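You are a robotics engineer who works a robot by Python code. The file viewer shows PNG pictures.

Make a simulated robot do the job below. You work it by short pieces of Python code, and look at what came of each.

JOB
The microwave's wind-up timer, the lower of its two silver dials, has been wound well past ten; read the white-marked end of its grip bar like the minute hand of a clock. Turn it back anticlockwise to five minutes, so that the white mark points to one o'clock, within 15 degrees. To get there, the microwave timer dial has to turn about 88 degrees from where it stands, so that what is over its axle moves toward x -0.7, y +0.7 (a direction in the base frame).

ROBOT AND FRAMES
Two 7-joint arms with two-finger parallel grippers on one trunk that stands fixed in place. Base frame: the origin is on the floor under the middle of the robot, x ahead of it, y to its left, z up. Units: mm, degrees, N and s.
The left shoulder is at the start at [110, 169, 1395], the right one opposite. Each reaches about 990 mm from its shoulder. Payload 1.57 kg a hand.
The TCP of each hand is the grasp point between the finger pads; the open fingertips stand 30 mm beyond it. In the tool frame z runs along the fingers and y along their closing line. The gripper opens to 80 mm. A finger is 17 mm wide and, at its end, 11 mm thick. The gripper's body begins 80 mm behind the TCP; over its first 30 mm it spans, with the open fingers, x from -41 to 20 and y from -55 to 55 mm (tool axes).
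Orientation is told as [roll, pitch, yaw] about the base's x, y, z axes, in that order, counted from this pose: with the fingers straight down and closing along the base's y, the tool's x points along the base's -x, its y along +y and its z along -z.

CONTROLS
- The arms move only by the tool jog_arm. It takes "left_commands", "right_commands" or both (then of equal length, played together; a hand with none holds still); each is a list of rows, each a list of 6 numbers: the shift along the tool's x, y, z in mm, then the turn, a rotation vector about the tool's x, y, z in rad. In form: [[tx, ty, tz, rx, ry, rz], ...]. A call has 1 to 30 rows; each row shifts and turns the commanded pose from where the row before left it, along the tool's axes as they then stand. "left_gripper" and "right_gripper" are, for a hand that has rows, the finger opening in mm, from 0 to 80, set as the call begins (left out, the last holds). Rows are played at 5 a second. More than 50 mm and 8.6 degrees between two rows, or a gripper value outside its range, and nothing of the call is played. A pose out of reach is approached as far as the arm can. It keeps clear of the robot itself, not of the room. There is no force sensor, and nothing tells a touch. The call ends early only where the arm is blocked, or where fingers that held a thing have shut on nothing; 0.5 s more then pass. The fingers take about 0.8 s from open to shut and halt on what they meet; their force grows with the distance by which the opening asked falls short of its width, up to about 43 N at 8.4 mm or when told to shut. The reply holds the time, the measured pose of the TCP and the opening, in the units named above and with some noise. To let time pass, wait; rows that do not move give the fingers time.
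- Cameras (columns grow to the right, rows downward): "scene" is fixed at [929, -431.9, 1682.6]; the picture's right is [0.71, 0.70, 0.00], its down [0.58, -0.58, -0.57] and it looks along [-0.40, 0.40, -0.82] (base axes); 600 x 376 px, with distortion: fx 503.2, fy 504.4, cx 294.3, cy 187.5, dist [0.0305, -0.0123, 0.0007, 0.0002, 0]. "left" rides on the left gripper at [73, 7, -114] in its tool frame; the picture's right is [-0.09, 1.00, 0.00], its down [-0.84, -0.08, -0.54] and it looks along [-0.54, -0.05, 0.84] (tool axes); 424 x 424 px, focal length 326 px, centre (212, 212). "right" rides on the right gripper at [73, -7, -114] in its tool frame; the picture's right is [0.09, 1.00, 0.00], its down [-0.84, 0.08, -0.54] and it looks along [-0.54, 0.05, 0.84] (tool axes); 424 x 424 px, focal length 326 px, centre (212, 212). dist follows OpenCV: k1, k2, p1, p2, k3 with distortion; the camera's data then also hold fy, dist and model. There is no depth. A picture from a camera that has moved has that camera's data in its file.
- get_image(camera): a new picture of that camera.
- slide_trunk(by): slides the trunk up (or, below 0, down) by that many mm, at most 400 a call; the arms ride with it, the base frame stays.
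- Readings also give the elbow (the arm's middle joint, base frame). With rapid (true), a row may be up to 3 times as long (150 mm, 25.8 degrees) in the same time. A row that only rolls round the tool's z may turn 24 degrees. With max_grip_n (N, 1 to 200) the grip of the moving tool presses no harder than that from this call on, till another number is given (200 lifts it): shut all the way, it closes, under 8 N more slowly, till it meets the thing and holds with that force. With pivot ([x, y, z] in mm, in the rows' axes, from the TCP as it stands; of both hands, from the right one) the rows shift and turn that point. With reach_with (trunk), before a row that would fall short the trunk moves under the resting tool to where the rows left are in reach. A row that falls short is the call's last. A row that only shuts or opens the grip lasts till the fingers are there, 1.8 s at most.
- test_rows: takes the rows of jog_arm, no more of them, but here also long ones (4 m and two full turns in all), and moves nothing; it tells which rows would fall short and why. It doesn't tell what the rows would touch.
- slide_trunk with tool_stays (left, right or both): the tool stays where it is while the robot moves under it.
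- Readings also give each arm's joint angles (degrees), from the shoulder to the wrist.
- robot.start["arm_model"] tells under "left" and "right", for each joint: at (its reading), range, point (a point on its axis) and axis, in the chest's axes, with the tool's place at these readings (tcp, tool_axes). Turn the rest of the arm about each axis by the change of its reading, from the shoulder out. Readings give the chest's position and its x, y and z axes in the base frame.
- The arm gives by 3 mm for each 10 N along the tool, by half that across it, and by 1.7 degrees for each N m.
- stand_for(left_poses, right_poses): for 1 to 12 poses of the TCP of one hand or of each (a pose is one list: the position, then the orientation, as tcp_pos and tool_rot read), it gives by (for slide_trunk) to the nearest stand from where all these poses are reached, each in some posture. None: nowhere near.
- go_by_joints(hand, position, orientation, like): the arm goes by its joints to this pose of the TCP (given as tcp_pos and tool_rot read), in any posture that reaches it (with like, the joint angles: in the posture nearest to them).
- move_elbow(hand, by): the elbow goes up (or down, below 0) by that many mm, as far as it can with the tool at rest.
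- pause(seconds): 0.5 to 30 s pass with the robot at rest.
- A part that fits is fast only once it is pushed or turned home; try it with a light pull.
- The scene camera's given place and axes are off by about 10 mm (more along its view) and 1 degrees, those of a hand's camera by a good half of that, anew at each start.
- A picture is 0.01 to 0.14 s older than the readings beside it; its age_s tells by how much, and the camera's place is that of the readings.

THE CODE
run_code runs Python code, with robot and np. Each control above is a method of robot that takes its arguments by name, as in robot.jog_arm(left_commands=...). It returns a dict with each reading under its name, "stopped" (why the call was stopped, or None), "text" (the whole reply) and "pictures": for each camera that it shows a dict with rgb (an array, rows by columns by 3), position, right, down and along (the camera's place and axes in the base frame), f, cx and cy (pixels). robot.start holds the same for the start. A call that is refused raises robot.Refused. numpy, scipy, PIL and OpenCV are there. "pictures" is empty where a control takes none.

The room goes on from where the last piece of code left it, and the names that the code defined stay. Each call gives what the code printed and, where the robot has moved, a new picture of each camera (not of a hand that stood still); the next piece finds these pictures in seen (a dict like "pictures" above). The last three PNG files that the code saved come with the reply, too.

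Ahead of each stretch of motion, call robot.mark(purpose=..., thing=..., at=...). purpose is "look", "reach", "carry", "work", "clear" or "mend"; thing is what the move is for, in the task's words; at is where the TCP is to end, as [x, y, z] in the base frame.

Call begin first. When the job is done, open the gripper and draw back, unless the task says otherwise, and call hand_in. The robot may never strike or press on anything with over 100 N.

Request:
begin()

```text
The code runs in /workdir/runs/start0.
time: 0.0
left_tcp_pos: [637.8, 34.2, 1136.5]
left_tool_rot: [0.0, 0.2, 0.0]
left_finger_gap: 79.9
left_joint angles: [33.4, 36.9, -29.5, 4.9, 20.2, -39.6, 34.0]
left_elbow: [472.0, 141.5, 1353.6]
right_tcp_pos: [640.4, -373.3, 1138.1]
right_tool_rot: [0.0, 0.1, 0.0]
right_finger_gap: 80.1
right_joint angles: [59.1, 37.1, -23.8, 3.2, 17.5, -38.8, -5.6]
right_elbow: [443.0, -351.9, 1362.8]
trunk travel left (down, up): [-709.0, 181.0]
chest position: [5.1, -2.4, 1308.7]
chest axes: [[1.0, 0.0002, -0.0033], [-0.0002, 1.0, 0.0008], [0.0033, -0.0008, 1.0]]
at 0 s; pictures: scene, right, left
```

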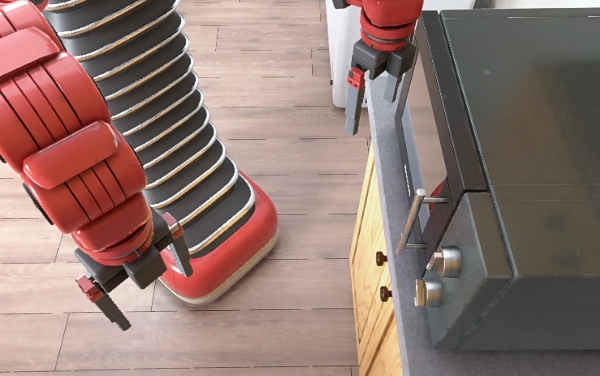

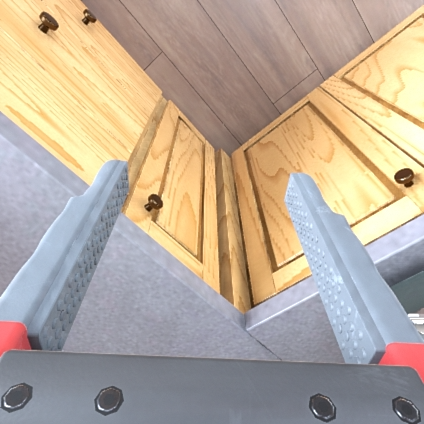

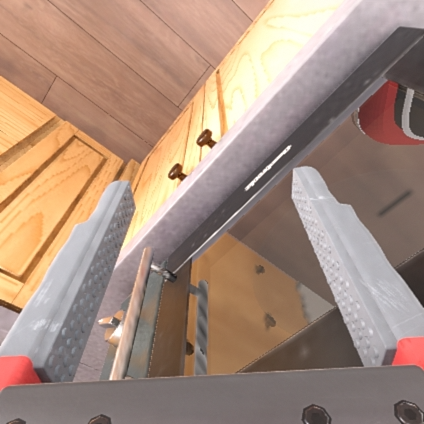

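```python
from PIL import Image
import cv2
s=robot.start
print(s.keys())
for k,p in s['pictures'].items():
    print(k,{a:b for a,b in p.items() if a!='rgb'})
print(s['arm_model'])
def crop(p,box,sc,name):
    im=Image.fromarray(p['rgb']).crop(box)
    im=im.resize((im.width*sc,im.height*sc),Image.BICUBIC); im.save(name)
crop(s['pictures']['scene'],(390,220,490,330),9,'a.png')
crop(s['pictures']['left'],(80,280,170,380),9,'b.png')
crop(s['pictures']['scene'],(0,0,600,376),2,'c.png')
```

```text
dict_keys(['stopped', 'text', 'time', 'left_tcp_pos', 'left_tool_rot', 'left_finger_gap', 'left_joint angles', 'left_elbow', 'right_tcp_pos', 'right_tool_rot', 'right_finger_gap', 'right_joint angles', 'right_elbow', 'trunk travel left (down, up)', 'chest position', 'chest axes', 'pictures', 'arm_model'])
scene {'position': array([ 929. , -431.9, 1682.6]), 'right': array([0.7092, 0.705 , 0.    ]), 'down': array([ 0.5806, -0.5841, -0.5672]), 'along': array([-0.3999,  0.4023, -0.8236]), 'f': 503.2, 'cx': 294.3, 'cy': 187.5, 'fy': 504.4, 'dist': array([ 0.0305, -0.0123,  0.0007,  0.0002,  0.    ]), 'model': 'radial', 'age_s': 0.064}
right {'position': array([ 568.9, -379.9, 1251.4]), 'right': array([-0.0929,  0.9957,  0.    ]), 'down': array([0.8371, 0.0782, 0.5414]), 'along': array([ 0.5391,  0.0503, -0.8407]), 'f': 325.6, 'cx': 212.0, 'cy': 212.0, 'age_s': 0.035}
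left {'position': array([ 564.9,   41.3, 1249.5]), 'right': array([ 9.310e-02,  9.957e-01, -3.000e-04]), 'down': array([ 0.8376, -0.0781,  0.5407]), 'along': array([ 0.5383, -0.0506, -0.8412]), 'f': 325.6, 'cx': 212.0, 'cy': 212.0, 'age_s': 0.029}
{'left': {'at': [33.35, 36.92, -29.51, 4.86, 20.23, -39.59, 34.04], 'range': [[-141.0, 141.0], [-24.0, 37.0], [-36.0, 36.0], [-17.0, 37.0], [-164.0, 164.0], [-39.0, 39.0], [-172.0, 172.0]], 'point': [[105.4, 170.5, 85.8], [180.9, 219.8, -61.1], [280.5, 251.5, -22.6], [470.3, 143.2, 46.8], [512.0, 114.9, 74.7], [629.1, 35.9, 46.6], [629.4, 35.9, -13.4]], 'axis': [[-0.0033, 0.0008, 1.0], [1.6493, -2.5059, 0.0074], [-0.5981, -0.3881, 1.8686], [-1.5428, -3.4839, -1.2175], [-0.7237, 0.4902, -0.4858], [-1.6794, -2.4859, -0.0069], [-0.0057, 0.0011, 1.0]], 'slides': [False, False, False, False, False, False, False], 'tcp': [630.3, 35.7, -168.4], 'tool_axes': [[-1.0, 0.0, -0.0057], [0.0001, 1.0, -0.0011], [0.0057, -0.0011, -1.0]]}, 'right': {'at': [59.1, 37.13, -23.79, 3.18, 17.51, -38.76, -5.6], 'range': [[-141.0, 141.0], [-24.0, 37.0], [-36.0, 36.0], [-17.0, 37.0], [-164.0, 164.0], [-39.0, 39.0], [-172.0, 172.0]], 'point': [[105.4, -168.3, 86.1], [152.2, -245.8, -60.3], [224.7, -321.9, -19.7], [439.9, -352.5, 55.2], [491.1, -357.4, 81.0], [631.8, -371.1, 48.6], [632.1, -371.2, -11.4]], 'axis': [[0.0033, -0.0008, -1.0], [-2.5741, -1.5407, -0.0073], [0.3808, -0.6274, -1.8605], [-0.9065, -3.7441, 1.077], [0.8898, -0.0866, 0.448], [-0.2908, -2.9859, 0.0007], [0.0057, -0.0008, -1.0]], 'slides': [False, False, False, False, False, False, False], 'tcp': [633.0, -371.3, -166.4], 'tool_axes': [[-1.0, -0.0006, -0.0057], [-0.0006, 1.0, -0.0008], [0.0057, -0.0008, -1.0]]}}
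at 0 s; pictures: a.png, b.png, c.png
```

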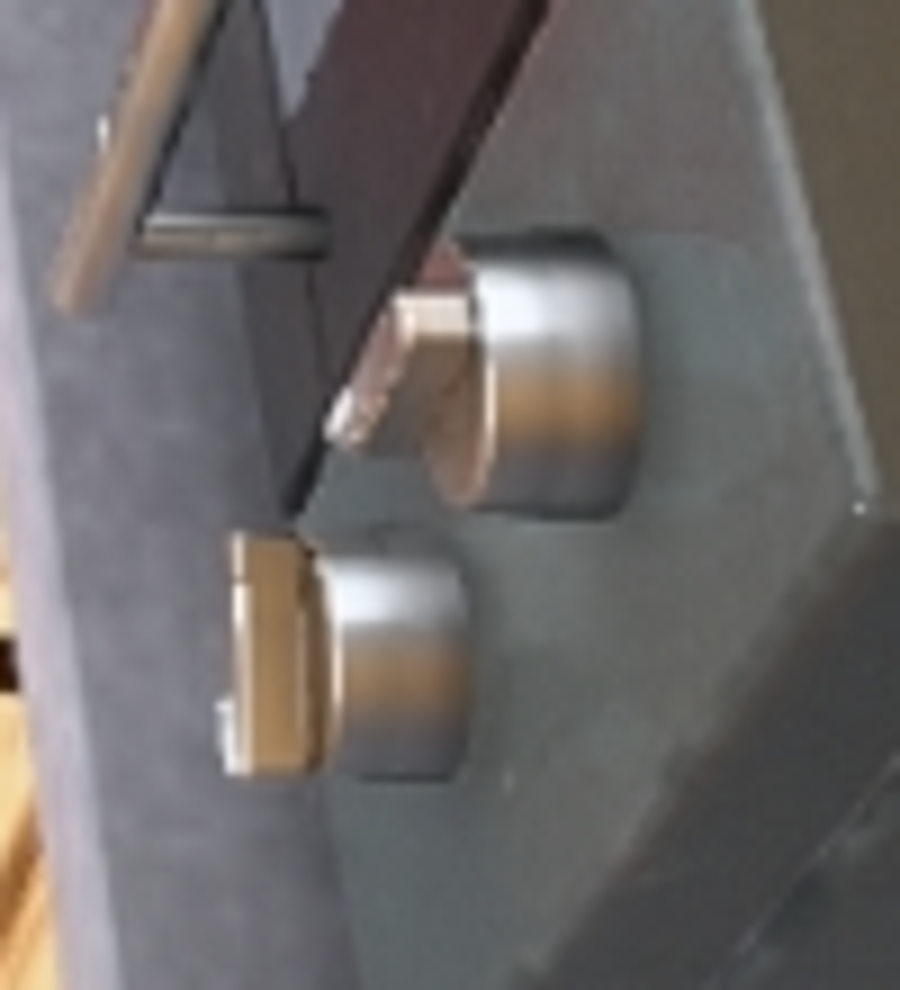

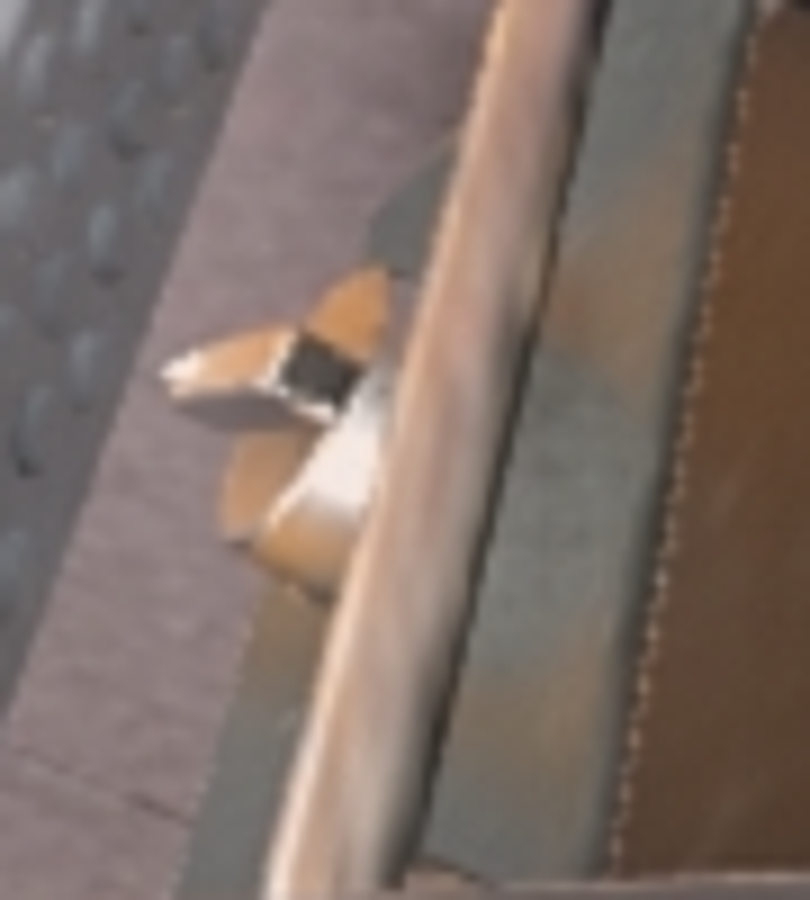

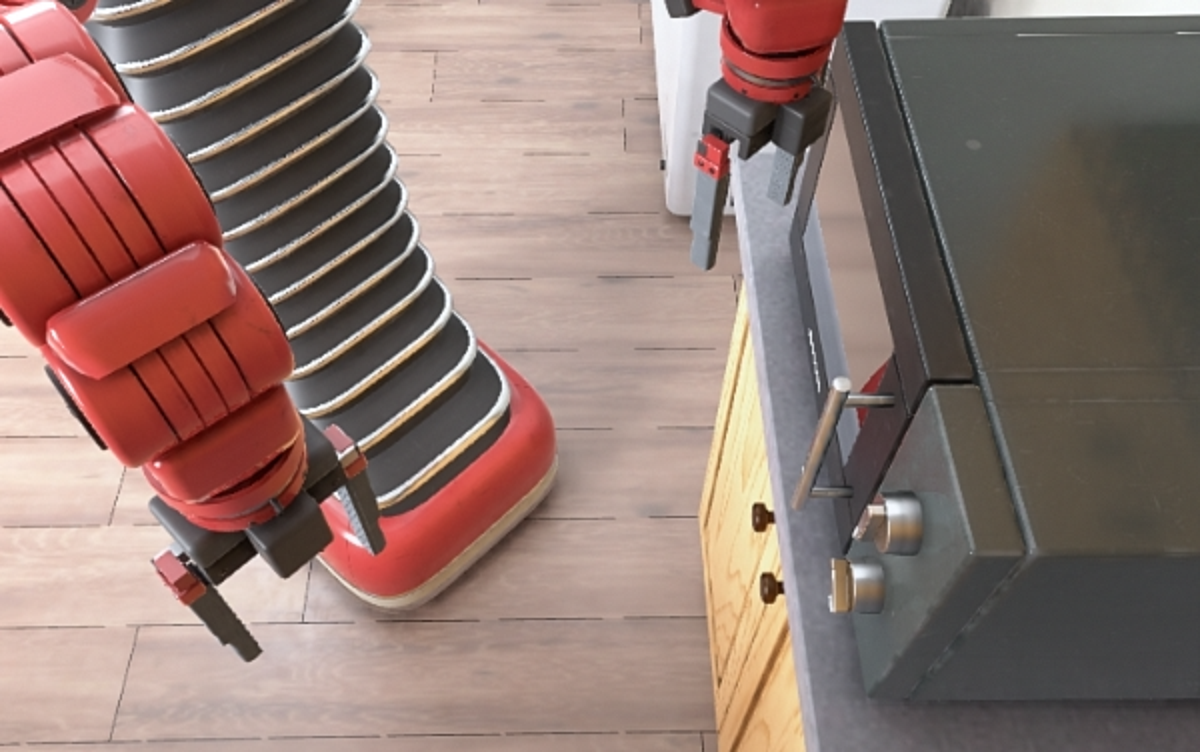

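```python
from scipy.spatial.transform import Rotation as Rot
np.set_printoptions(precision=3,suppress=True)
def ray(p,u,v):
    if 'dist' in p:
        K=np.array([[p['f'],0,p['cx']],[0,p['fy'],p['cy']],[0,0,1.]])
        x,y=cv2.undistortPoints(np.array([[[u,v]]],float),K,np.array(p['dist']))[0,0]
    else:
        x,y=(u-p['cx'])/p['f'],(v-p['cy'])/p['f']
    d=x*p['right']+y*p['down']+p['along']
    return np.array(p['position'],float),d/np.linalg.norm(d)
def proj(p,X):
    X=np.atleast_2d(X)-p['position']
    c=np.stack([X@p['right'],X@p['down'],X@p['along']],1)
    if 'dist' in p:
        K=np.array([[p['f'],0,p['cx']],[0,p['fy'],p['cy']],[0,0,1.]])
        return cv2.projectPoints(c,np.zeros(3),np.zeros(3),K,np.array(p['dist']))[0][:,0]
    return np.stack([c[:,0]/c[:,2]*p['f']+p['cx'],c[:,1]/c[:,2]*p['f']+p['cy']],1)
def tri(*rs):
    A=np.zeros((3,3));b=np.zeros(3)
    for o,d in rs:
        M=np.eye(3)-np.outer(d,d);A+=M;b+=M@o
    X=np.linalg.solve(A,b)
    return X,[float(np.linalg.norm(np.cross(X-o,d))) for o,d in rs]
def atz(r,z):
    o,d=r;return o+d*(z-o[2])/d[2]
S=s['pictures']['scene'];L=s['pictures']['left'];R=s['pictures']['right']
print('white L vs lower',tri(ray(S,390+228/9-.5,220+735/9-.5),ray(L,99.5,321)))
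print('white L vs upper',tri(ray(S,390+342/9-.5,220+415/9-.5),ray(L,99.5,321)))
print('handle bottom',tri(ray(S,397.5,254),ray(L,147,249)))
print('knob1',tri(ray(S,379,258),ray(L,204,137)))
print('knob2',tri(ray(S,383,294),ray(L,175,171)))
for z in (900,950,1000,1050,1100):
    print(z,atz(ray(S,416,292.5),z),atz(ray(S,431,261),z),atz(ray(S,434,347),z))
crop(L,(0,0,424,424),3,'a.png');crop(R,(0,0,424,424),3,'b.png')
```

```text
white L vs lower (array([ 857.956, -116.697, 1002.647]), [1.1432458101619873, 1.143245810162012])
white L vs upper (array([ 833.747,  -88.95 , 1034.672]), [12.923736252553644, 12.92373625255361])
handle bottom (array([787.7  , -54.486, 964.636]), [2.220645065854395, 2.220645065854368])
knob1 (array([730.521,  11.251, 776.944]), [3.0285198480511104, 3.0285198480512667])
knob2 (array([783.472, -41.12 , 774.094]), [2.8720687130887916, 2.8720687130887903])
900 [838.749 -56.847 900.   ] [822.284   7.279 900.   ] [ 912.132 -109.06   900.   ]
950 [844.515 -80.809 950.   ] [829.102 -20.78  950.   ] [ 913.209 -129.687  950.   ]
1000 [ 850.281 -104.771 1000.   ] [ 835.92   -48.839 1000.   ] [ 914.287 -150.313 1000.   ]
1050 [ 856.047 -128.733 1050.   ] [ 842.738  -76.898 1050.   ] [ 915.365 -170.939 1050.   ]
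1100 [ 861.813 -152.695 1100.   ] [ 849.556 -104.957 1100.   ] [ 916.443 -191.565 1100.   ]
at 0 s; pictures: a.png, b.png
```

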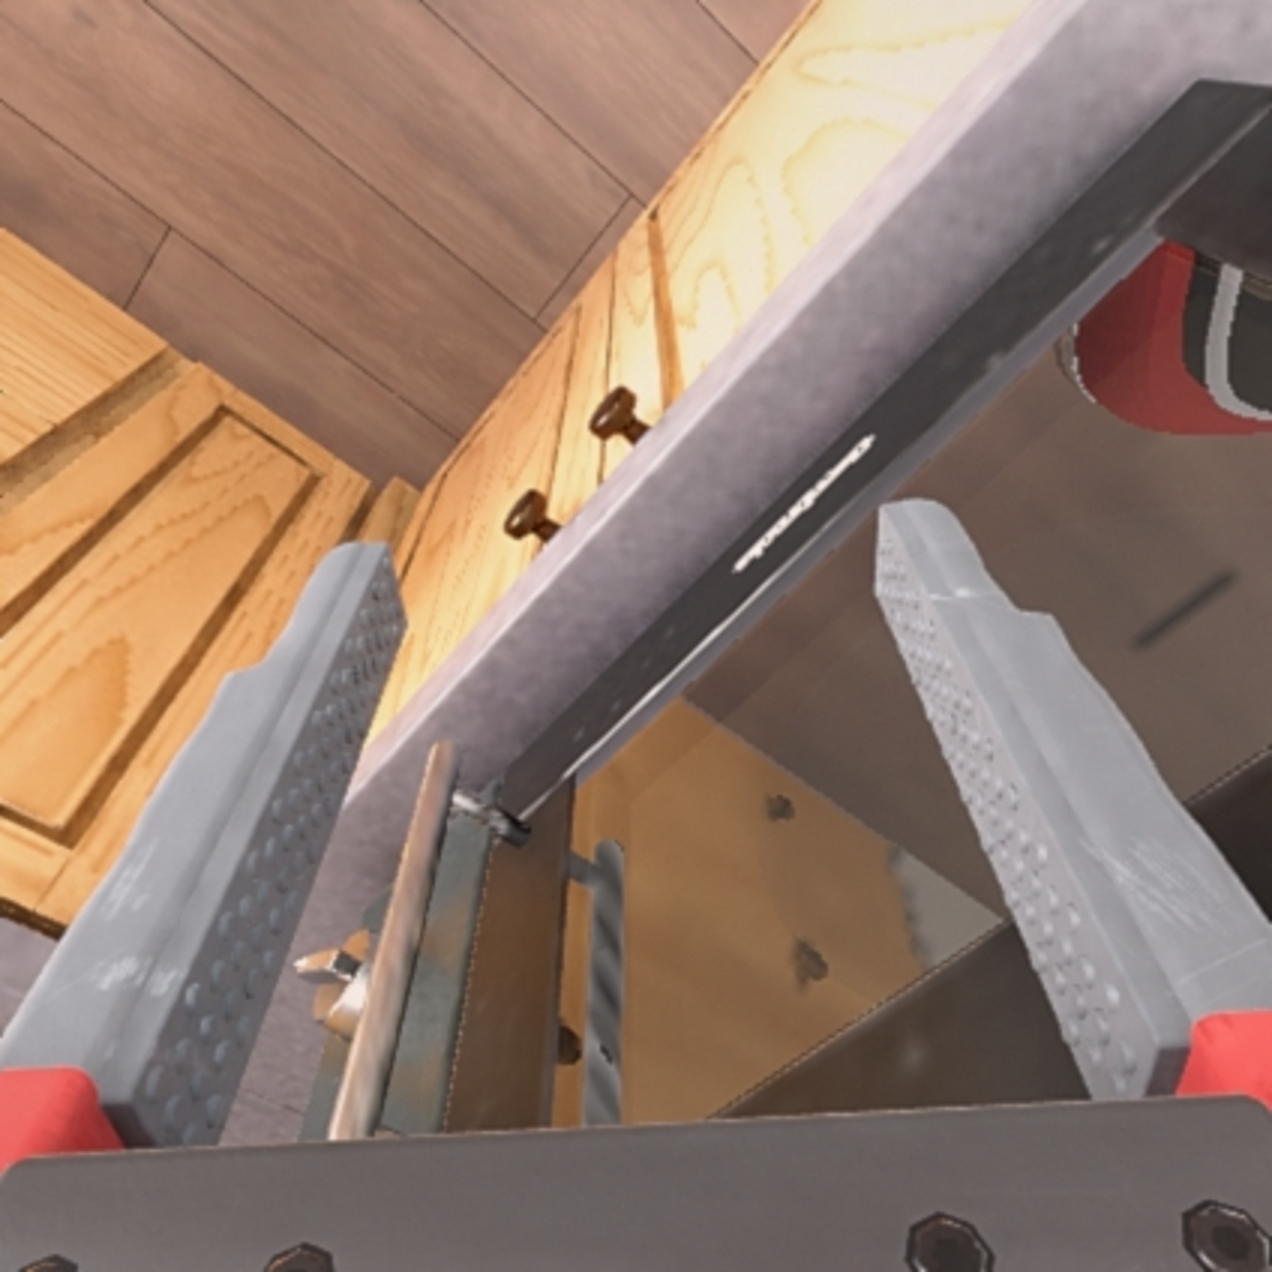

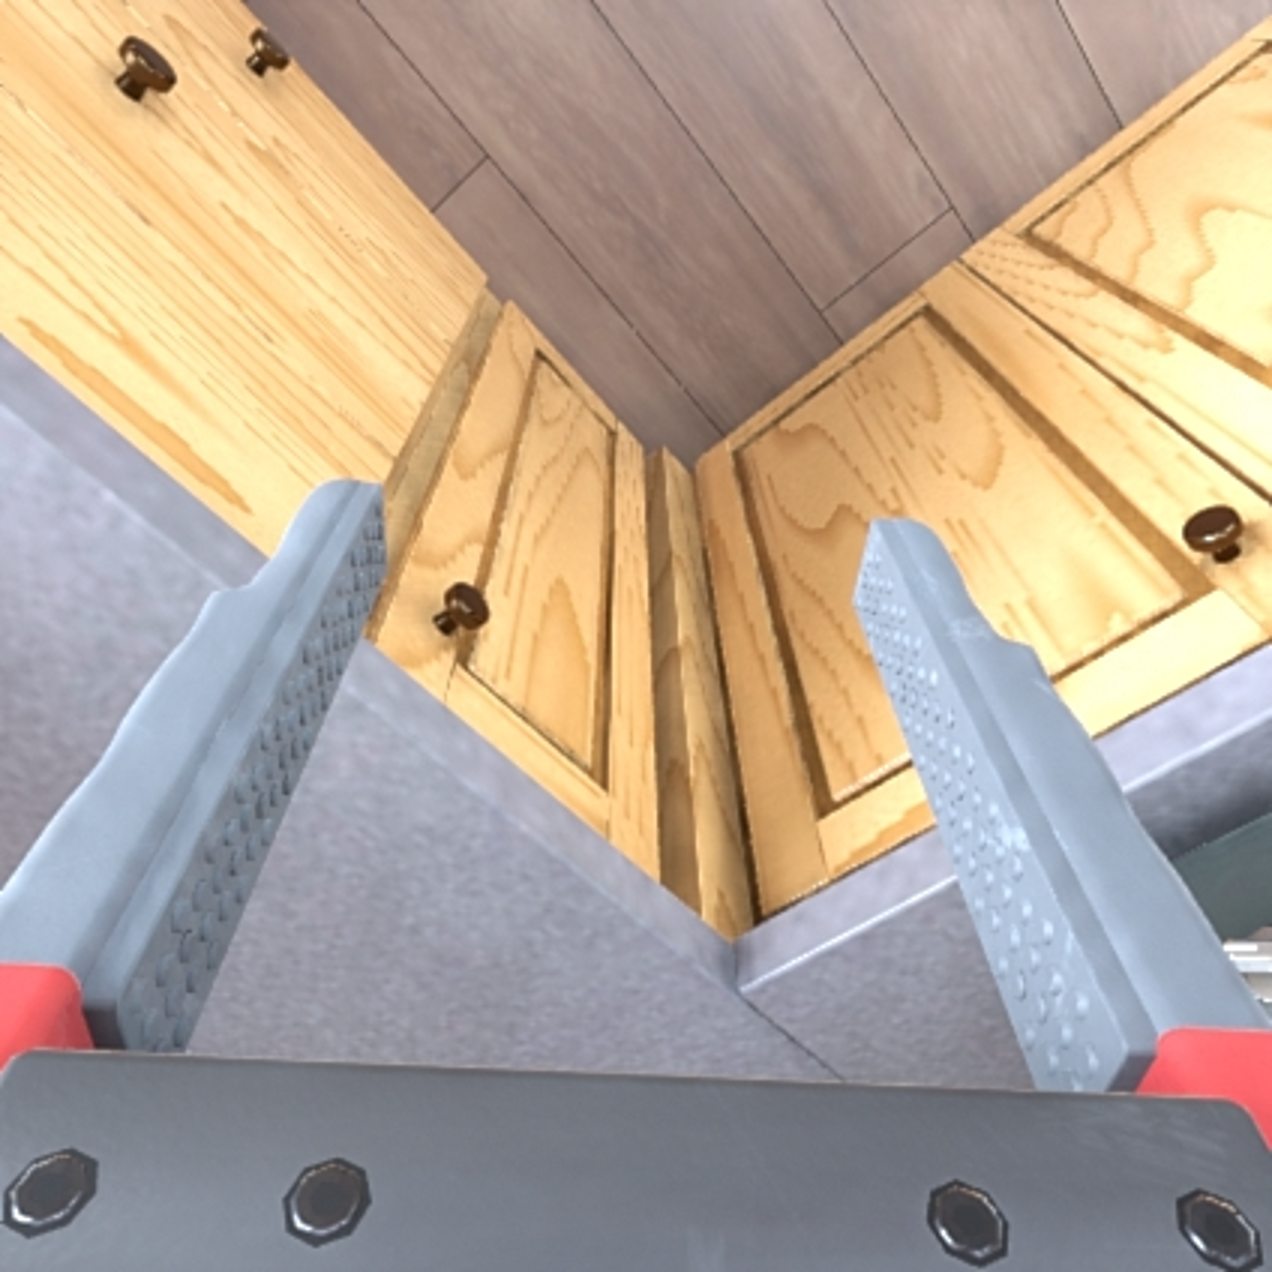

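```python
def hdir(p,a,b):
    n=np.cross(ray(p,*a)[1],ray(p,*b)[1]);d=np.cross(n,[0,0,1]);d/=np.linalg.norm(d);return np.degrees(np.arctan2(d[1],d[0]))
print('scene top seam',hdir(S,(440.5,12),(513.5,276)))
print('scene top side',hdir(S,(515,277),(599,277)))
print('scene bottom side',hdir(S,(436,348),(599,349.5)))
print('scene counter',hdir(S,(372,140),(404,375)))
print('left door bottom',hdir(L,(1198/3,82/3),(503/3,778/3)))
print('left counter edge',hdir(L,(1030/3,0),(368/3,745/3)))
print('right counter edge',hdir(R,(742/3,990/3),(1270/3,715/3)),hdir(R,(742/3,990/3),(0,405/3)))
print('proj white R',proj(R,[858,-116.7,1002.6]))
print('knob2 L,R',tri(ray(R,1212/3,524/3),ray(L,175,171)))
print('knob2 S,R',tri(ray(R,1212/3,524/3),ray(S,383,294)))
crop(R,(384,290,424,345),16,'a.png')
R0=np.diag([-1.,1,-1])
def toR(rpy): return Rot.from_euler('xyz',rpy,degrees=True).as_matrix()@R0
def torpy(M): return Rot.from_matrix(M@R0.T).as_euler('xyz',degrees=True)
def frame(yaw,clock,pitch=0):
    # z into the microwave; tool x points to 'clock' degrees clockwise from up, as seen facing the microwave
    z=np.array([np.cos(np.radians(yaw))*np.cos(np.radians(pitch)),np.sin(np.radians(yaw))*np.cos(np.radians(pitch)),-np.sin(np.radians(pitch))])
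    r=np.cross(z,[0,0,1]);r/=np.linalg.norm(r);u=np.cross(r,z)
    x=np.cos(np.radians(clock))*u+np.sin(np.radians(clock))*r
    return np.stack([x,np.cross(z,x),z],1)
print(toR(s['right_tool_rot']))
D=np.array([847,-105,1011.]);n=frame(45,0)[:,2]
for c0 in (118,-62):
    poses=[list(D-n*d)+list(torpy(frame(45,c))) for d,c in ((110,c0),(20,c0),(20,c0-44),(20,c0-88),(110,c0-88))]
    print(c0,np.array(poses));print(robot.stand_for(right_poses=poses))
```

```text
scene top seam 135.36778234092526
scene top side -134.86506007854314
scene bottom side -135.29976586476252
scene counter 135.75965911000884
left door bottom 134.79657275042268
left counter edge 134.55609267131953
right counter edge -44.358139621481364 46.5602757042471
proj white R [[414.466 322.084]]
knob2 L,R (array([783.466, -40.336, 766.139]), [5.357467803313528, 5.357467803313358])
knob2 S,R (array([779.688, -38.249, 761.211]), [0.3580817174532477, 0.3580817174532292])
[[-1.     0.    -0.002]
 [ 0.     1.     0.   ]
 [ 0.002  0.    -1.   ]]
118 [[ 769.218 -182.782 1011.     -90.     -28.     135.   ]
 [ 832.858 -119.142 1011.     -90.     -28.     135.   ]
 [ 832.858 -119.142 1011.     -90.      16.     135.   ]
 [ 832.858 -119.142 1011.     -90.      60.     135.   ]
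 [ 769.218 -182.782 1011.     -90.      60.     135.   ]]
{'stopped': None, 'text': 'by: -200.0', 'by': -200.0, 'pictures': {}}
-62 [[ 769.218 -182.782 1011.      90.      28.     -45.   ]
 [ 832.858 -119.142 1011.      90.      28.     -45.   ]
 [ 832.858 -119.142 1011.      90.     -16.     -45.   ]
 [ 832.858 -119.142 1011.      90.     -60.     -45.   ]
 [ 769.218 -182.782 1011.      90.     -60.     -45.   ]]
{'stopped': None, 'text': 'by: -200.0', 'by': -200.0, 'pictures': {}}
at 2 s; pictures: scene, a.png
```

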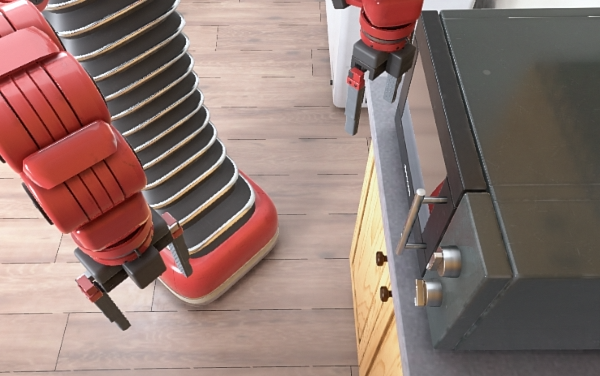

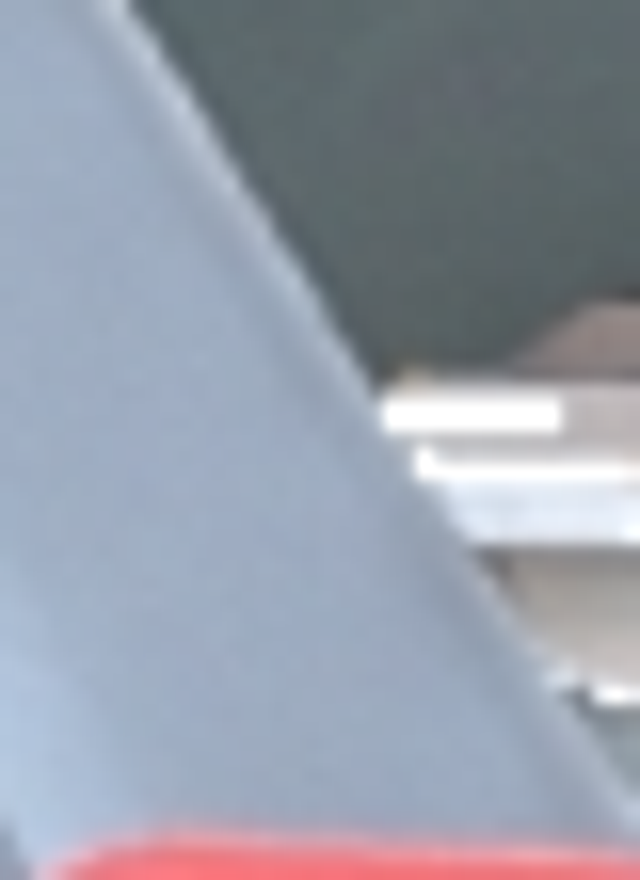

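```python
from scipy.optimize import least_squares
W3,e=tri(ray(S,390+228/9-.5,220+735/9-.5),ray(L,99.5,321),ray(R,413,315.5));print('white',W3,e)
print('white LR',tri(ray(L,99.5,321),ray(R,413,315.5)),'SR',tri(ray(S,414.8,301.2),ray(R,413,315.5)))
rr=np.array([n[1],-n[0],0])
def nr(X): return np.array([X@n,X@rr,X[2]])
# counter edge: intersect planes
def plane(p,a,b):
    m=np.cross(ray(p,*a)[1],ray(p,*b)[1]);m/=np.linalg.norm(m);return m,m@p['position']
for z in (880,900,920,940):
    print(z,'edge S',nr(atz(ray(S,400,320),z)),'L',nr(atz(ray(L,720/3,390/3),z)),'R corner',nr(atz(ray(R,742/3,990/3),z)),'mw corner',nr(atz(ray(S,434,347),z)),nr(atz(ray(L,365/3,915/3),z)))
print('white',nr(W3),'left tcp',nr(np.array(s['left_tcp_pos'])),'right',nr(np.array(s['right_tcp_pos'])))
AM=s['arm_model'];CP=np.array(s['chest position']);CA=np.array(s['chest axes']).T
def fk(h,q,dz=0,pts=False):
    m=AM[h];Rm=np.eye(3);t=np.zeros(3);P=[]
    for i in range(7):
        p=np.array(m['point'][i]);Ri=Rot.from_rotvec(np.array(m['axis'][i])*np.radians(q[i]-m['at'][i])).as_matrix()
        P.append(CA@(Rm@p+t)+CP+[0,0,dz])
        t=Rm@(p-Ri@p)+t;Rm=Rm@Ri
    X=CA@(Rm@np.array(m['tcp'])+t)+CP+[0,0,dz];M=CA@Rm@np.array(m['tool_axes']).T
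    return (X,M,np.array(P)) if pts else (X,M)
def ik(h,X,M,q0,dz=0):
    lo,hi=np.array(AM[h]['range']).T
    q0=np.clip(q0,lo+.01,hi-.01);g=np.linalg.norm(AM[h]['axis'],axis=1)
    def f(q):
        x,m=fk(h,q,dz);return np.r_[x-X,300*Rot.from_matrix(m@M.T).as_rotvec(),0.02*g*(q-q0)]
    r=least_squares(f,q0,bounds=(lo,hi));return r.x,np.linalg.norm(r.fun[:3]),np.degrees(np.linalg.norm(r.fun[3:6])/300)
D=W3-17*(np.sin(np.radians(118))*rr+np.cos(np.radians(118))*np.array([0,0,1]));print('D',D)
for dz in (0,-50,-100,-150,-200,-250):
    print(dz,'left stay',ik('left',np.array(s['left_tcp_pos']),toR(s['left_tool_rot']),AM['left']['at'],dz))
    for d,c in ((110,-62),(20,-62),(20,-150),(20,118),(20,30)):
        print('   ',d,c,ik('right',D-n*d,frame(45,c),AM['right']['at'],dz))
```

```text
white [ 856.929 -116.341  999.268] [0.2018520557416928, 3.9459667793470223, 4.01826066177693]
white LR (array([ 856.974, -116.453,  999.186]), [3.9805553186339093, 3.9805553186339986]) SR (array([ 856.528, -114.21 ,  994.274]), [0.3199929885108375, 0.31999298851080044])
880 edge S [525.154 672.355 880.   ] L [532.917 445.269 880.   ] R corner [548.901 934.014 880.   ] mw corner [573.386 715.953 880.   ] [581.819 789.111 880.   ]
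900 edge S [520.827 679.58  900.   ] L [527.274 441.208 900.   ] R corner [526.539 919.845 900.   ] mw corner [567.857 722.092 900.   ] [573.529 766.439 900.   ]
920 edge S [516.499 686.805 920.   ] L [521.63  437.147 920.   ] R corner [504.178 905.677 920.   ] mw corner [562.328 728.231 920.   ] [565.238 743.766 920.   ]
940 edge S [512.172 694.031 940.   ] L [515.986 433.086 940.   ] R corner [481.816 891.508 940.   ] mw corner [556.799 734.369 940.   ] [556.947 721.094 940.   ]
white [523.675 688.205 999.268] left tcp [ 475.176  426.81  1136.5  ] right [ 188.868  716.794 1138.1  ]
D [ 846.315 -105.727 1007.249]
0 left stay (array([ 31.517,  37.   , -28.318,   4.094,  19.781, -39.   ,  32.502]), np.float64(1.5079741076153117), np.float64(0.07624418886109674))
    110 -62 (array([ 47.1  ,  17.205, -11.088,   2.889,  84.357, -23.389,   2.409]), np.float64(0.01843423494781004), np.float64(0.002273674158689065))
    20 -62 (array([ 16.073,  20.245,   3.521,  -1.613, 106.682, -23.908,  -9.317]), np.float64(15.937156483800683), np.float64(1.8504239414313242))
    20 -150 (array([ 16.073,  20.24 ,   3.523,  -1.598, 106.668, -23.904, -97.269]), np.float64(15.961767661210034), np.float64(1.8530759559118168))
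    20 118 (array([  17.771,   18.472,    2.685,    3.723,   99.618,  -22.455,
       -172.   ]), np.float64(19.968640925465177), np.float64(2.516719368022842))
    20 30 (array([ 16.076,  20.252,   3.519,  -1.628, 106.694, -23.911,  82.638]), np.float64(15.931122792184528), np.float64(1.850121205989724))
-50 left stay (array([ 21.554,  37.   , -21.28 ,   3.25 ,  17.436, -39.   ,  27.325]), np.float64(40.649692987112275), np.float64(1.6301966559889691))
    110 -62 (array([ 57.633,  17.45 , -19.053,   4.389,  72.968, -22.052,  14.121]), np.float64(0.005692797537388231), np.float64(0.0012807923216035602))
    20 -62 (array([ 16.863,  21.843,   3.171,  -1.153, 103.492, -23.87 ,  -2.609]), np.float64(1.4520829606599202), np.float64(0.16804504984277993))
    20 -150 (array([ 16.84 ,  21.782,   3.193,  -0.996, 103.372, -23.842, -90.143]), np.float64(1.482075765691207), np.float64(0.17127699991653145))
    20 118 (array([  17.21 ,   20.514,    3.051,    2.37 ,  100.153,  -23.12 ,
       -172.   ]), np.float64(3.3979601513310733), np.float64(0.4091720532966954))
    20 30 (array([ 16.885,  21.91 ,   3.152,  -1.32 , 103.618, -23.9  ,  88.902]), np.float64(1.451972596006589), np.float64(0.16838226438939552))
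-100 left stay (array([-36.006,  37.   ,  14.967,   3.42 , -14.021, -39.   ,   0.402]), np.float64(64.93828351814544), np.float64(4.9852083601672765))
    110 -62 (array([ 63.562,  18.802, -24.131,   4.544,  68.116, -21.091,  22.207]), np.float64(0.002321363822852639), np.float64(0.001254384046395856))
    20 -62 (array([ 33.926,  22.042,  -9.025,   2.626,  89.383, -20.488,  14.06 ]), np.float64(0.022302906143092775), np.float64(0.00231010641802878))
    20 -150 (array([ 30.162,  20.949,  -6.382,   6.033,  85.409, -21.173, -62.712]), np.float64(0.04819557723604519), np.float64(0.006630781660289417))
    20 118 (array([  27.469,   20.661,   -4.405,    7.028,   85.681,  -21.559,
       -151.574]), np.float64(0.0824327377338079), np.float64(0.012025386497491351))
    20 30 (array([ 31.843,  24.979,  -7.673,  -5.162, 104.092, -21.744,  80.708]), np.float64(0.01953372131119416), np.float64(0.0016614475008632978))
-150 left stay (array([-37.678,  37.   ,  15.041,   4.567, -16.385, -39.   ,  -0.217]), np.float64(99.79794594682286), np.float64(9.63608927885648))
    110 -62 (array([ 66.726,  21.028, -27.24 ,   4.442,  67.68 , -20.295,  29.421]), np.float64(0.002997590191102315), np.float64(0.001342097492579669))
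    20 -62 (array([ 40.159,  23.491, -13.99 ,   3.82 ,  82.257, -19.411,  25.549]), np.float64(0.011181060444125313), np.float64(0.0013610530157461256))
    20 -150 (array([ 36.029,  21.861, -11.354,   8.679,  74.406, -20.911, -46.651]), np.float64(0.02790287927847365), np.float64(0.004611829480943946))
    20 118 (array([  32.44 ,   21.425,   -8.713,   10.24 ,   74.428,  -21.635,
       -134.128]), np.float64(0.051395743079819756), np.float64(0.0090522788747243))
    20 30 (array([ 37.44 ,  27.362, -12.141,  -6.43 , 106.072, -20.727,  82.131]), np.float64(0.0087644959762479), np.float64(0.0013694339705004979))
-200 left stay (array([-42.026,  37.   ,  16.28 ,   6.174, -21.079, -39.   ,  -2.339]), np.float64(128.25896139353674), np.float64(15.66240702398413))
    110 -62 (array([ 68.054,  23.909, -28.764,   4.393,  70.171, -19.713,  36.455]), np.float64(0.0038493582265136635), np.float64(0.0014078821816029495))
    20 -62 (array([ 43.145,  25.67 , -16.493,   3.912,  79.851, -18.838,  33.59 ]), np.float64(0.006588691195791346), np.float64(0.0010804976638273663))
    20 -150 (array([ 39.115,  23.544, -14.204,   9.747,  68.586, -20.964, -35.661]), np.float64(0.018877030561454265), np.float64(0.0034748335986385438))
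    20 118 (array([  34.996,   22.922,  -11.216,   11.756,   68.053,  -22.046,
       -122.25 ]), np.float64(0.03686407297870441), np.float64(0.007224864098152773))
    20 30 (array([ 39.823,  29.897, -14.229,  -7.267, 107.946, -20.348,  85.945]), np.float64(0.006034764785207701), np.float64(0.0016759108847649612))
-250 left stay (array([ 30.687,  37.   , -20.916,   8.666,  34.112, -39.   ,  33.525]), np.float64(156.00896456775837), np.float64(23.961936203503168))
    110 -62 (array([ 68.043,  27.202, -28.846,   4.312,  74.711, -19.366,  42.934]), np.float64(0.0048224400751603735), np.float64(0.0014958638093327515))
    20 -62 (array([ 43.869,  28.258, -17.068,   3.474,  80.473, -18.622,  39.566]), np.float64(0.004527797223734947), np.float64(0.0010609167444403655))
    20 -150 (array([ 39.95 ,  25.761, -14.996,   9.968,  66.744, -21.044, -27.518]), np.float64(0.015159506180954898), np.float64(0.0028914893264218016))
    20 118 (array([  35.717,   24.979,  -11.976,   12.176,   65.587,  -22.346,
       -113.846]), np.float64(0.031446311359670936), np.float64(0.006369822293435264))
    20 30 (array([ 39.306,  32.611, -13.985,  -8.186, 109.085, -20.588,  90.441]), np.float64(0.00570901930916286), np.float64(0.001876106398303725))
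at 2 s; pictures: none, as the robot has not moved
```

```python
def atn(r,nn):
    o,d=r;return o+d*(nn-o@n)/(d@n)
for z in (925,935,945): print('door bottom',z,nr(atz(ray(L,1198/3,82/3),z)),nr(atz(ray(L,503/3,778/3),z)),nr(atz(ray(S,395,117),z)))
X,e=tri(ray(L,1198/3,82/3),ray(S,395,117));print('door corner',nr(X),e)
X,e=tri(ray(L,803/3,502/3),ray(S,407,179));print('logo',nr(X),e)
print('top front',nr(atn(ray(S,486,277),560)),nr(atn(ray(S,464,192),560)),nr(atn(ray(S,422,11),560)))
Ml=toR(s['left_tool_rot']);Xl=np.array(s['left_tcp_pos'])
for t in ([-41,55,-80],[-20,55,-80],[-9,51,30]): print(t,nr(Xl+Ml@t),proj(S,Xl+Ml@t))
print([nr(p) for p in fk('left',AM['left']['at'],0,True)[2]])
crop(S,(320,0,460,140),7,'a.png')
def path_rows(X0,M0,poses):
    rows=[]
    for X,M in poses:
        rows.append(list(M0.T@(X-X0))+list(Rot.from_matrix(M0.T@M).as_rotvec()));X0,M0=X,M
    return [[float(v) for v in r] for r in rows]
def ease(N,k=3):
    w=np.array([min(1,(i+1)/(k+1),(N-i)/(k+1)) for i in range(N)]);return np.cumsum(w)/w.sum()
def line(X0,M0,X1,M1,N,k=3):
    rv=Rot.from_matrix(M0.T@M1).as_rotvec()
    return [(X0+(X1-X0)*t,M0@Rot.from_rotvec(rv*t).as_matrix()) for t in ease(N,k)]
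dz=-115
X0=np.array(s['right_tcp_pos'])+[0,0,dz];M0=toR(s['right_tool_rot'])
ps=line(X0,M0,D-n*85,frame(45,-62),19)
q=np.array(AM['right']['at'])
for X,M in ps+[(D-n*20,frame(45,c)) for c in (-62,-90,-120,-150)]:
    q,e1,e2=ik('right',X,M,q,dz);P=fk('right',q,dz,True)[2];print(q.round(0),round(e1,1),nr(P[3]).round(0),nr(P[5]).round(0))
print(np.degrees(np.linalg.norm(np.array(path_rows(X0,M0,ps))[:,3:],axis=1)))
```

```text
door bottom 925 [565.235 280.349 925.   ] [564.013 624.479 925.   ] [556.891 268.641 925.   ]
door bottom 935 [561.026 283.119 935.   ] [559.842 616.645 935.   ] [554.18  277.797 935.   ]
door bottom 945 [556.817 285.889 945.   ] [555.67 608.81 945.  ] [551.469 286.953 945.   ]
door corner [553.409 287.214 946.894] [2.4628662612595367, 2.462866261259461]
logo [556.116 441.125 953.272] [2.670408879563856, 2.670408879563723]
top front [ 560.     731.48  1176.029] [ 560.     617.219 1171.075] [ 560.     264.739 1170.902]
[-41, 55, -80] [ 543.255  417.107 1216.356] [[432.8    52.464]]
[-20, 55, -80] [ 528.406  402.258 1216.43 ] [[420.415  45.264]]
[-9, 51, 30] [ 517.528  397.037 1106.469] [[398.484  99.102]]
[array([ 197.142,  -40.52 , 1394.289]), array([ 285.133,  -22.437, 1247.179]), array([ 378.054,   25.669, 1285.376]), array([ 435.848,  236.647, 1354.063]), array([ 445.383,  286.223, 1381.802]), array([ 472.301,  424.8  , 1353.253]), array([ 472.408,  424.838, 1293.252])]
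[ 57.  37. -23.   3.  17. -39.  -5.] 0.0 [  67.  570. 1244.] [ 189.  720. 1238.]
[ 56.  36. -21.   3.  19. -39.  -4.] 0.0 [  66.  575. 1241.] [ 187.  725. 1237.]
[ 54.  36. -20.   4.  22. -39.  -1.] 0.0 [  64.  581. 1237.] [ 185.  732. 1234.]
[ 53.  35. -17.   4.  26. -39.   2.] 0.0 [  61.  589. 1230.] [ 181.  739. 1228.]
[ 51.  35. -16.   4.  31. -38.   5.] 0.0 [  57.  595. 1223.] [ 178.  746. 1221.]
[ 51.  34. -15.   4.  35. -38.   9.] 0.0 [  53.  601. 1214.] [ 174.  751. 1211.]
[ 51.  33. -14.   3.  40. -37.  12.] 0.0 [  48.  605. 1205.] [ 171.  754. 1199.]
[ 51.  33. -14.   3.  44. -36.  15.] 0.0 [  43.  609. 1194.] [ 169.  755. 1185.]
[ 52.  32. -14.   3.  48. -34.  17.] 0.0 [  39.  611. 1182.] [ 168.  754. 1170.]
[ 54.  31. -15.   3.  52. -33.  19.] 0.0 [  35.  612. 1169.] [ 168.  751. 1153.]
[ 55.  30. -16.   3.  56. -31.  21.] 0.0 [  31.  612. 1154.] [ 169.  747. 1135.]
[ 57.  29. -18.   3.  59. -29.  23.] 0.0 [  30.  611. 1138.] [ 172.  740. 1116.]
[ 58.  28. -19.   3.  62. -27.  23.] 0.0 [  30.  608. 1120.] [ 176.  731. 1097.]
[ 59.  27. -20.   3.  64. -26.  24.] 0.0 [  31.  604. 1100.] [ 183.  721. 1077.]
[ 60.  25. -21.   3.  67. -24.  24.] 0.0 [  36.  598. 1079.] [ 192.  709. 1056.]
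[ 60.  23. -22.   3.  70. -22.  23.] 0.0 [  43.  590. 1056.] [ 203.  696. 1036.]
[ 59.  22. -22.   3.  72. -21.  22.] 0.0 [  50.  582. 1038.] [ 213.  685. 1022.]
[ 58.  21. -22.   4.  73. -20.  21.] 0.0 [  56.  576. 1026.] [ 220.  677. 1012.]
[ 58.  21. -22.   4.  74. -20.  21.] 0.0 [  60.  572. 1020.] [ 224.  673. 1007.]
[ 36.  22. -11.   4.  86. -20.  20.] 0.0 [ 125.  572. 1022.] [ 289.  673. 1007.]
[ 33.  21.  -9.   6.  82. -21.   1.] 0.0 [ 128.  566. 1006.] [ 289.  673. 1007.]
[ 30.  21.  -6.   8.  82. -21. -24.] 0.0 [132. 561. 995.] [ 289.  673. 1007.]
[ 27.  21.  -4.   9.  83. -22. -52.] 0.0 [134. 559. 991.] [ 289.  673. 1007.]
[1.73  3.46  5.191 6.921 6.921 6.921 6.921 6.921 6.921 6.921 6.921 6.921
 6.921 6.921 6.921 6.921 5.191 3.46  1.73 ]
at 2 s; pictures: a.png
```

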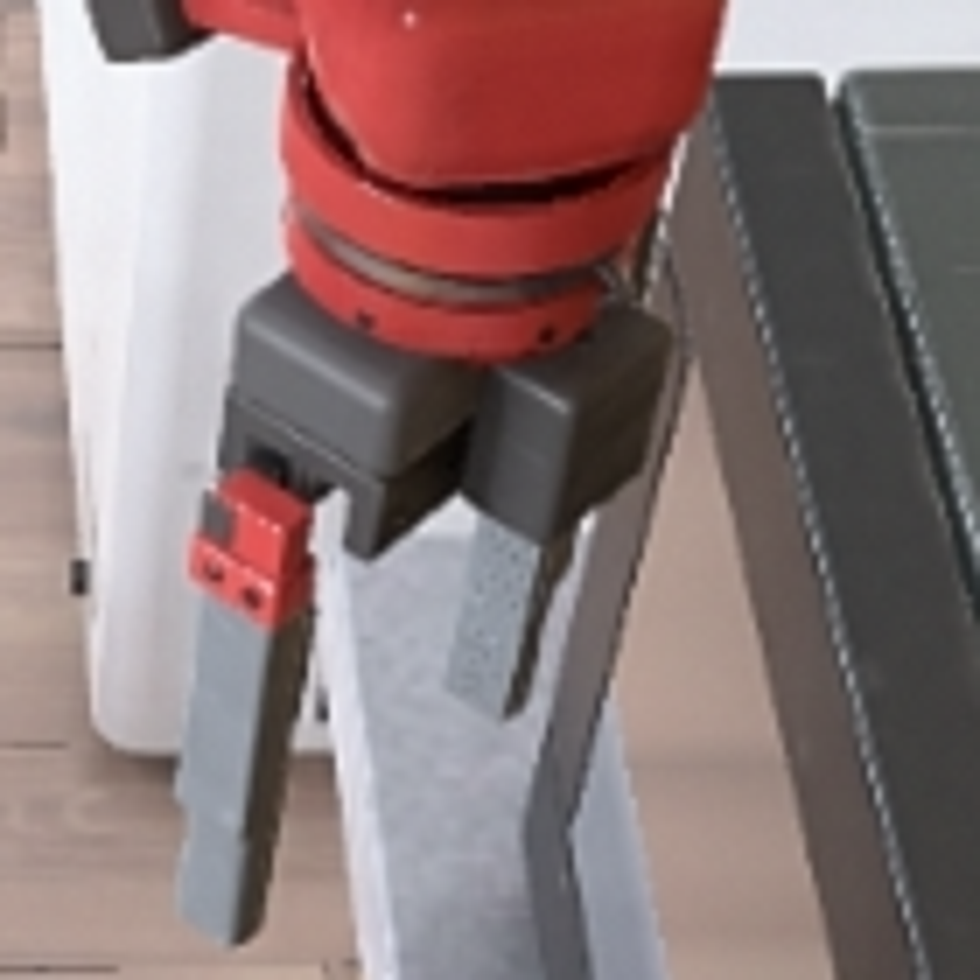

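```python
pre=D-n*85
robot.mark(purpose='reach',thing='microwave timer dial',at=[float(v) for v in pre])
r=robot.slide_trunk(by=-115);print(r['text'])
X0=np.array(r['right_tcp_pos']);M0=toR(r['right_tool_rot'])
rows=path_rows(X0,M0,line(X0,M0,pre,frame(45,-62),18))
t=robot.test_rows(right_commands=rows+[[0,0,64,0,0,0],[0,0,0,0,0,-float(np.radians(88))]]);print(t)
```

```text
time: 4.5
left_tcp_pos: [636.7, 34.8, 1022.1]
left_tool_rot: [0.1, 0.2, 0.0]
left_finger_gap: 79.9
left_joint angles: [33.1, 36.9, -29.3, 4.9, 20.2, -39.7, 34.0]
left_elbow: [473.3, 140.8, 1240.2]
right_tcp_pos: [640.7, -372.7, 1024.6]
right_tool_rot: [0.1, 0.1, 0.1]
right_finger_gap: 80.1
right_joint angles: [58.7, 37.1, -23.6, 3.2, 17.5, -38.8, -5.7]
right_elbow: [444.3, -351.6, 1249.4]
trunk travel left (down, up): [-594.0, 296.0]
chest position: [3.6, 0.6, 1194.5]
chest axes: [[1.0, 0.0, -0.0031], [0.0, 1.0, 0.0008], [0.0031, -0.0008, 1.0]]
{'stopped': None, 'text': 'every row is in reach', 'every row is in reach': '', 'pictures': {}}
at 5 s; pictures: scene, right, left
```

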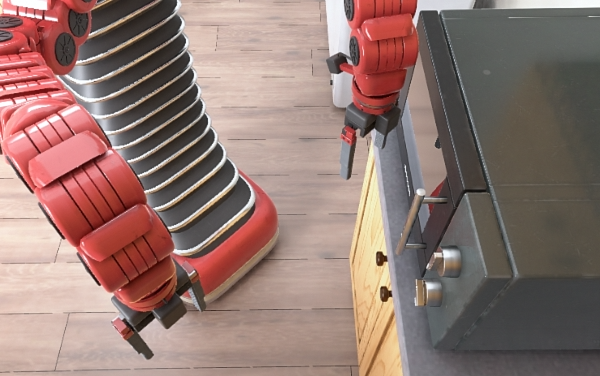

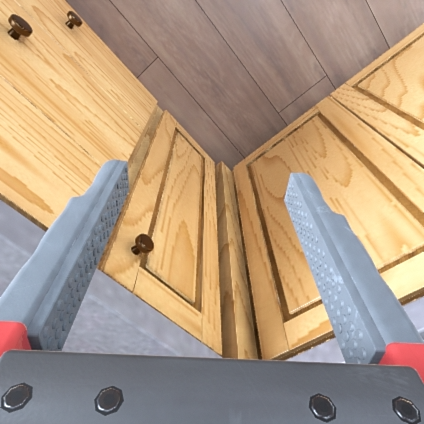

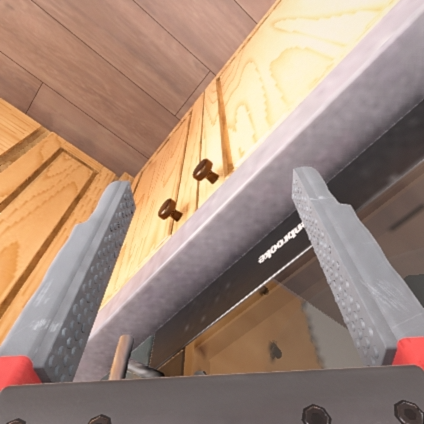

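```python
r=robot.jog_arm(right_commands=rows,right_gripper=32);print(r['text'])
g=robot.get_image(camera='right');P1=g['pictures']['right'];print({a:b for a,b in P1.items() if a!='rgb'})
print(proj(P1,D))
crop(P1,(130,60,290,220),6,'a.png')
```

```text
time: 11.6
left_tcp_pos: [637.6, 33.3, 1021.2]
left_tool_rot: [0.1, 0.2, 0.0]
left_finger_gap: 79.9
left_joint angles: [33.1, 36.9, -29.4, 4.8, 20.0, -39.6, 33.9]
left_elbow: [473.3, 140.8, 1240.2]
right_tcp_pos: [785.3, -165.2, 1007.3]
right_tool_rot: [89.7, 28.0, -45.2]
right_finger_gap: 31.9
right_joint angles: [65.5, 17.2, -29.3, 7.7, 54.0, -21.0, 35.5]
right_elbow: [415.4, -312.0, 986.8]
right joints allow a turn about the tool's z of: [190.0, -220.0]
trunk travel left (down, up): [-594.0, 296.0]
chest position: [3.0, 0.2, 1193.9]
chest axes: [[1.0, 0.0, -0.0032], [0.0, 1.0, 0.0005], [0.0032, -0.0005, 1.0]]
{'position': array([ 656.8, -196.6, 1035.4]), 'right': array([ 0.273, -0.269,  0.924]), 'down': array([ 0.166, -0.932, -0.321]), 'along': array([ 0.948,  0.241, -0.209]), 'f': 325.6, 'cx': 212.0, 'cy': 212.0, 'age_s': 0.034}
[[213.896 142.641]]
at 12 s; pictures: scene, right, a.png
```

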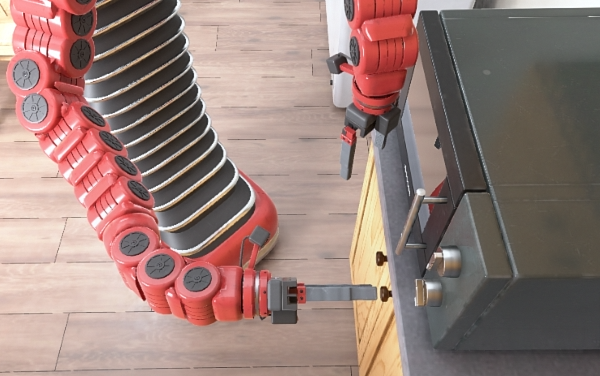

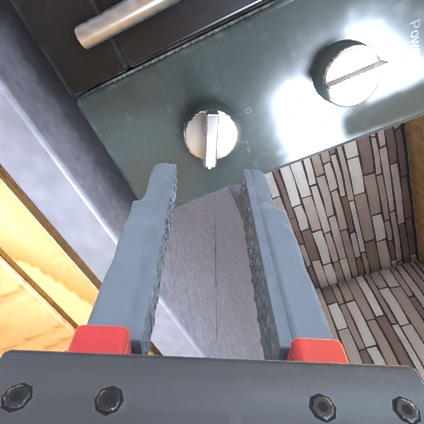

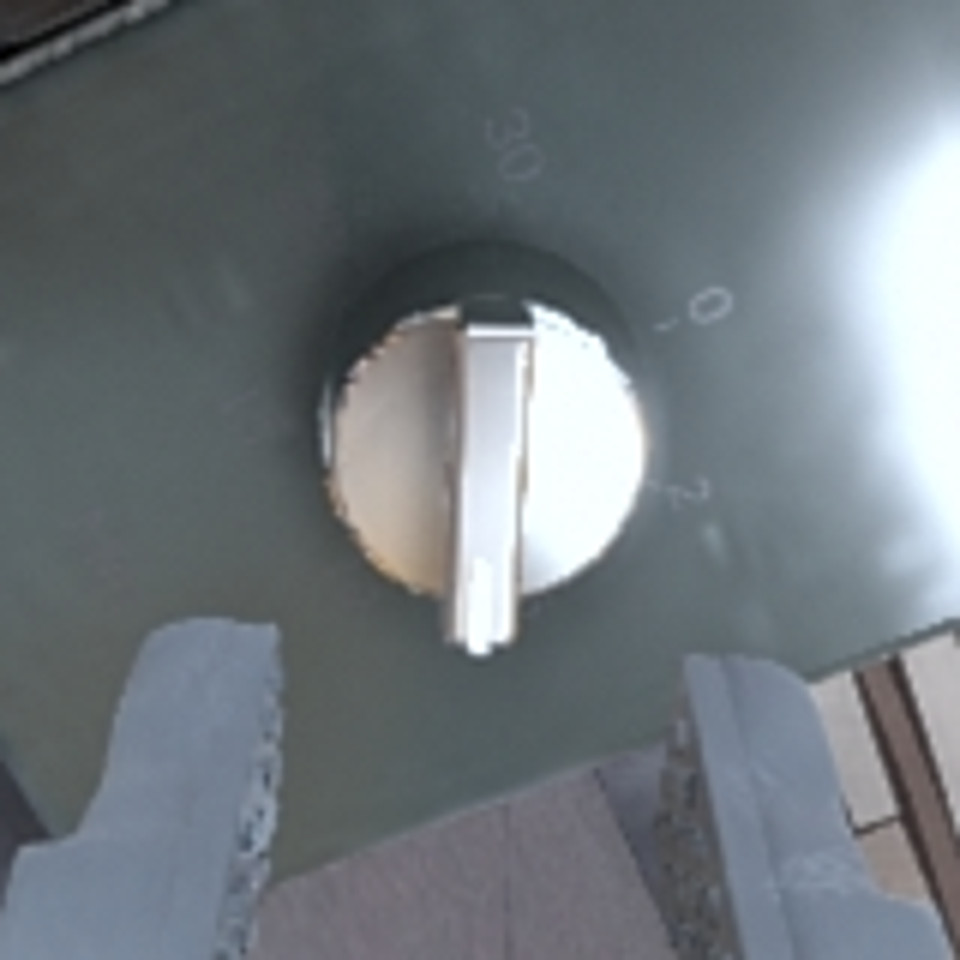

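```python
S1=seen['scene']
X1=np.array(g['right_tcp_pos']) if 'right_tcp_pos' in g else np.array(r['right_tcp_pos']);M1=toR(g['right_tool_rot'] if 'right_tool_rot' in g else r['right_tool_rot'])
print(X1,M1)
from PIL import ImageDraw
def over(p,box,sc,name,pts,rad=2):
    im=Image.fromarray(p['rgb']).crop(box);im=im.resize((im.width*sc,im.height*sc),Image.BICUBIC);d=ImageDraw.Draw(im)
    for u,v in proj(p,np.array(pts)):
        x,y=(u+.5-box[0])*sc,(v+.5-box[1])*sc;d.ellipse((x-rad,y-rad,x+rad,y+rad),fill=(255,0,0))
    im.save(name)
tips=[X1+M1@[a,b,30] for a in(-6,6) for b in (-16,16)]
print(proj(P1,np.array(tips)),proj(S1,np.array(tips)))
up=np.array([0,0,1.])
def cl(a):return np.sin(np.radians(a))*rr+np.cos(np.radians(a))*up
circ=[D+n*k+20*cl(a) for k in (12,) for a in range(0,360,15)]+[D,D+20*cl(118),D-20*cl(118)]
over(P1,(160,90,270,200),9,'a.png',tips+circ)
over(S1,(355,270,450,315),12,'b.png',tips+circ)
```

```text
[ 785.3 -165.2 1007.3] [[-0.622  0.335  0.708]
 [ 0.627 -0.329  0.706]
 [ 0.469  0.883 -0.005]]
[[180.194 189.379]
 [243.549 194.642]
 [181.263 167.509]
 [247.187 173.219]] [[373.789 291.646]
 [377.501 293.738]
 [373.628 283.259]
 [377.324 284.967]]
at 12 s; pictures: a.png, b.png
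```

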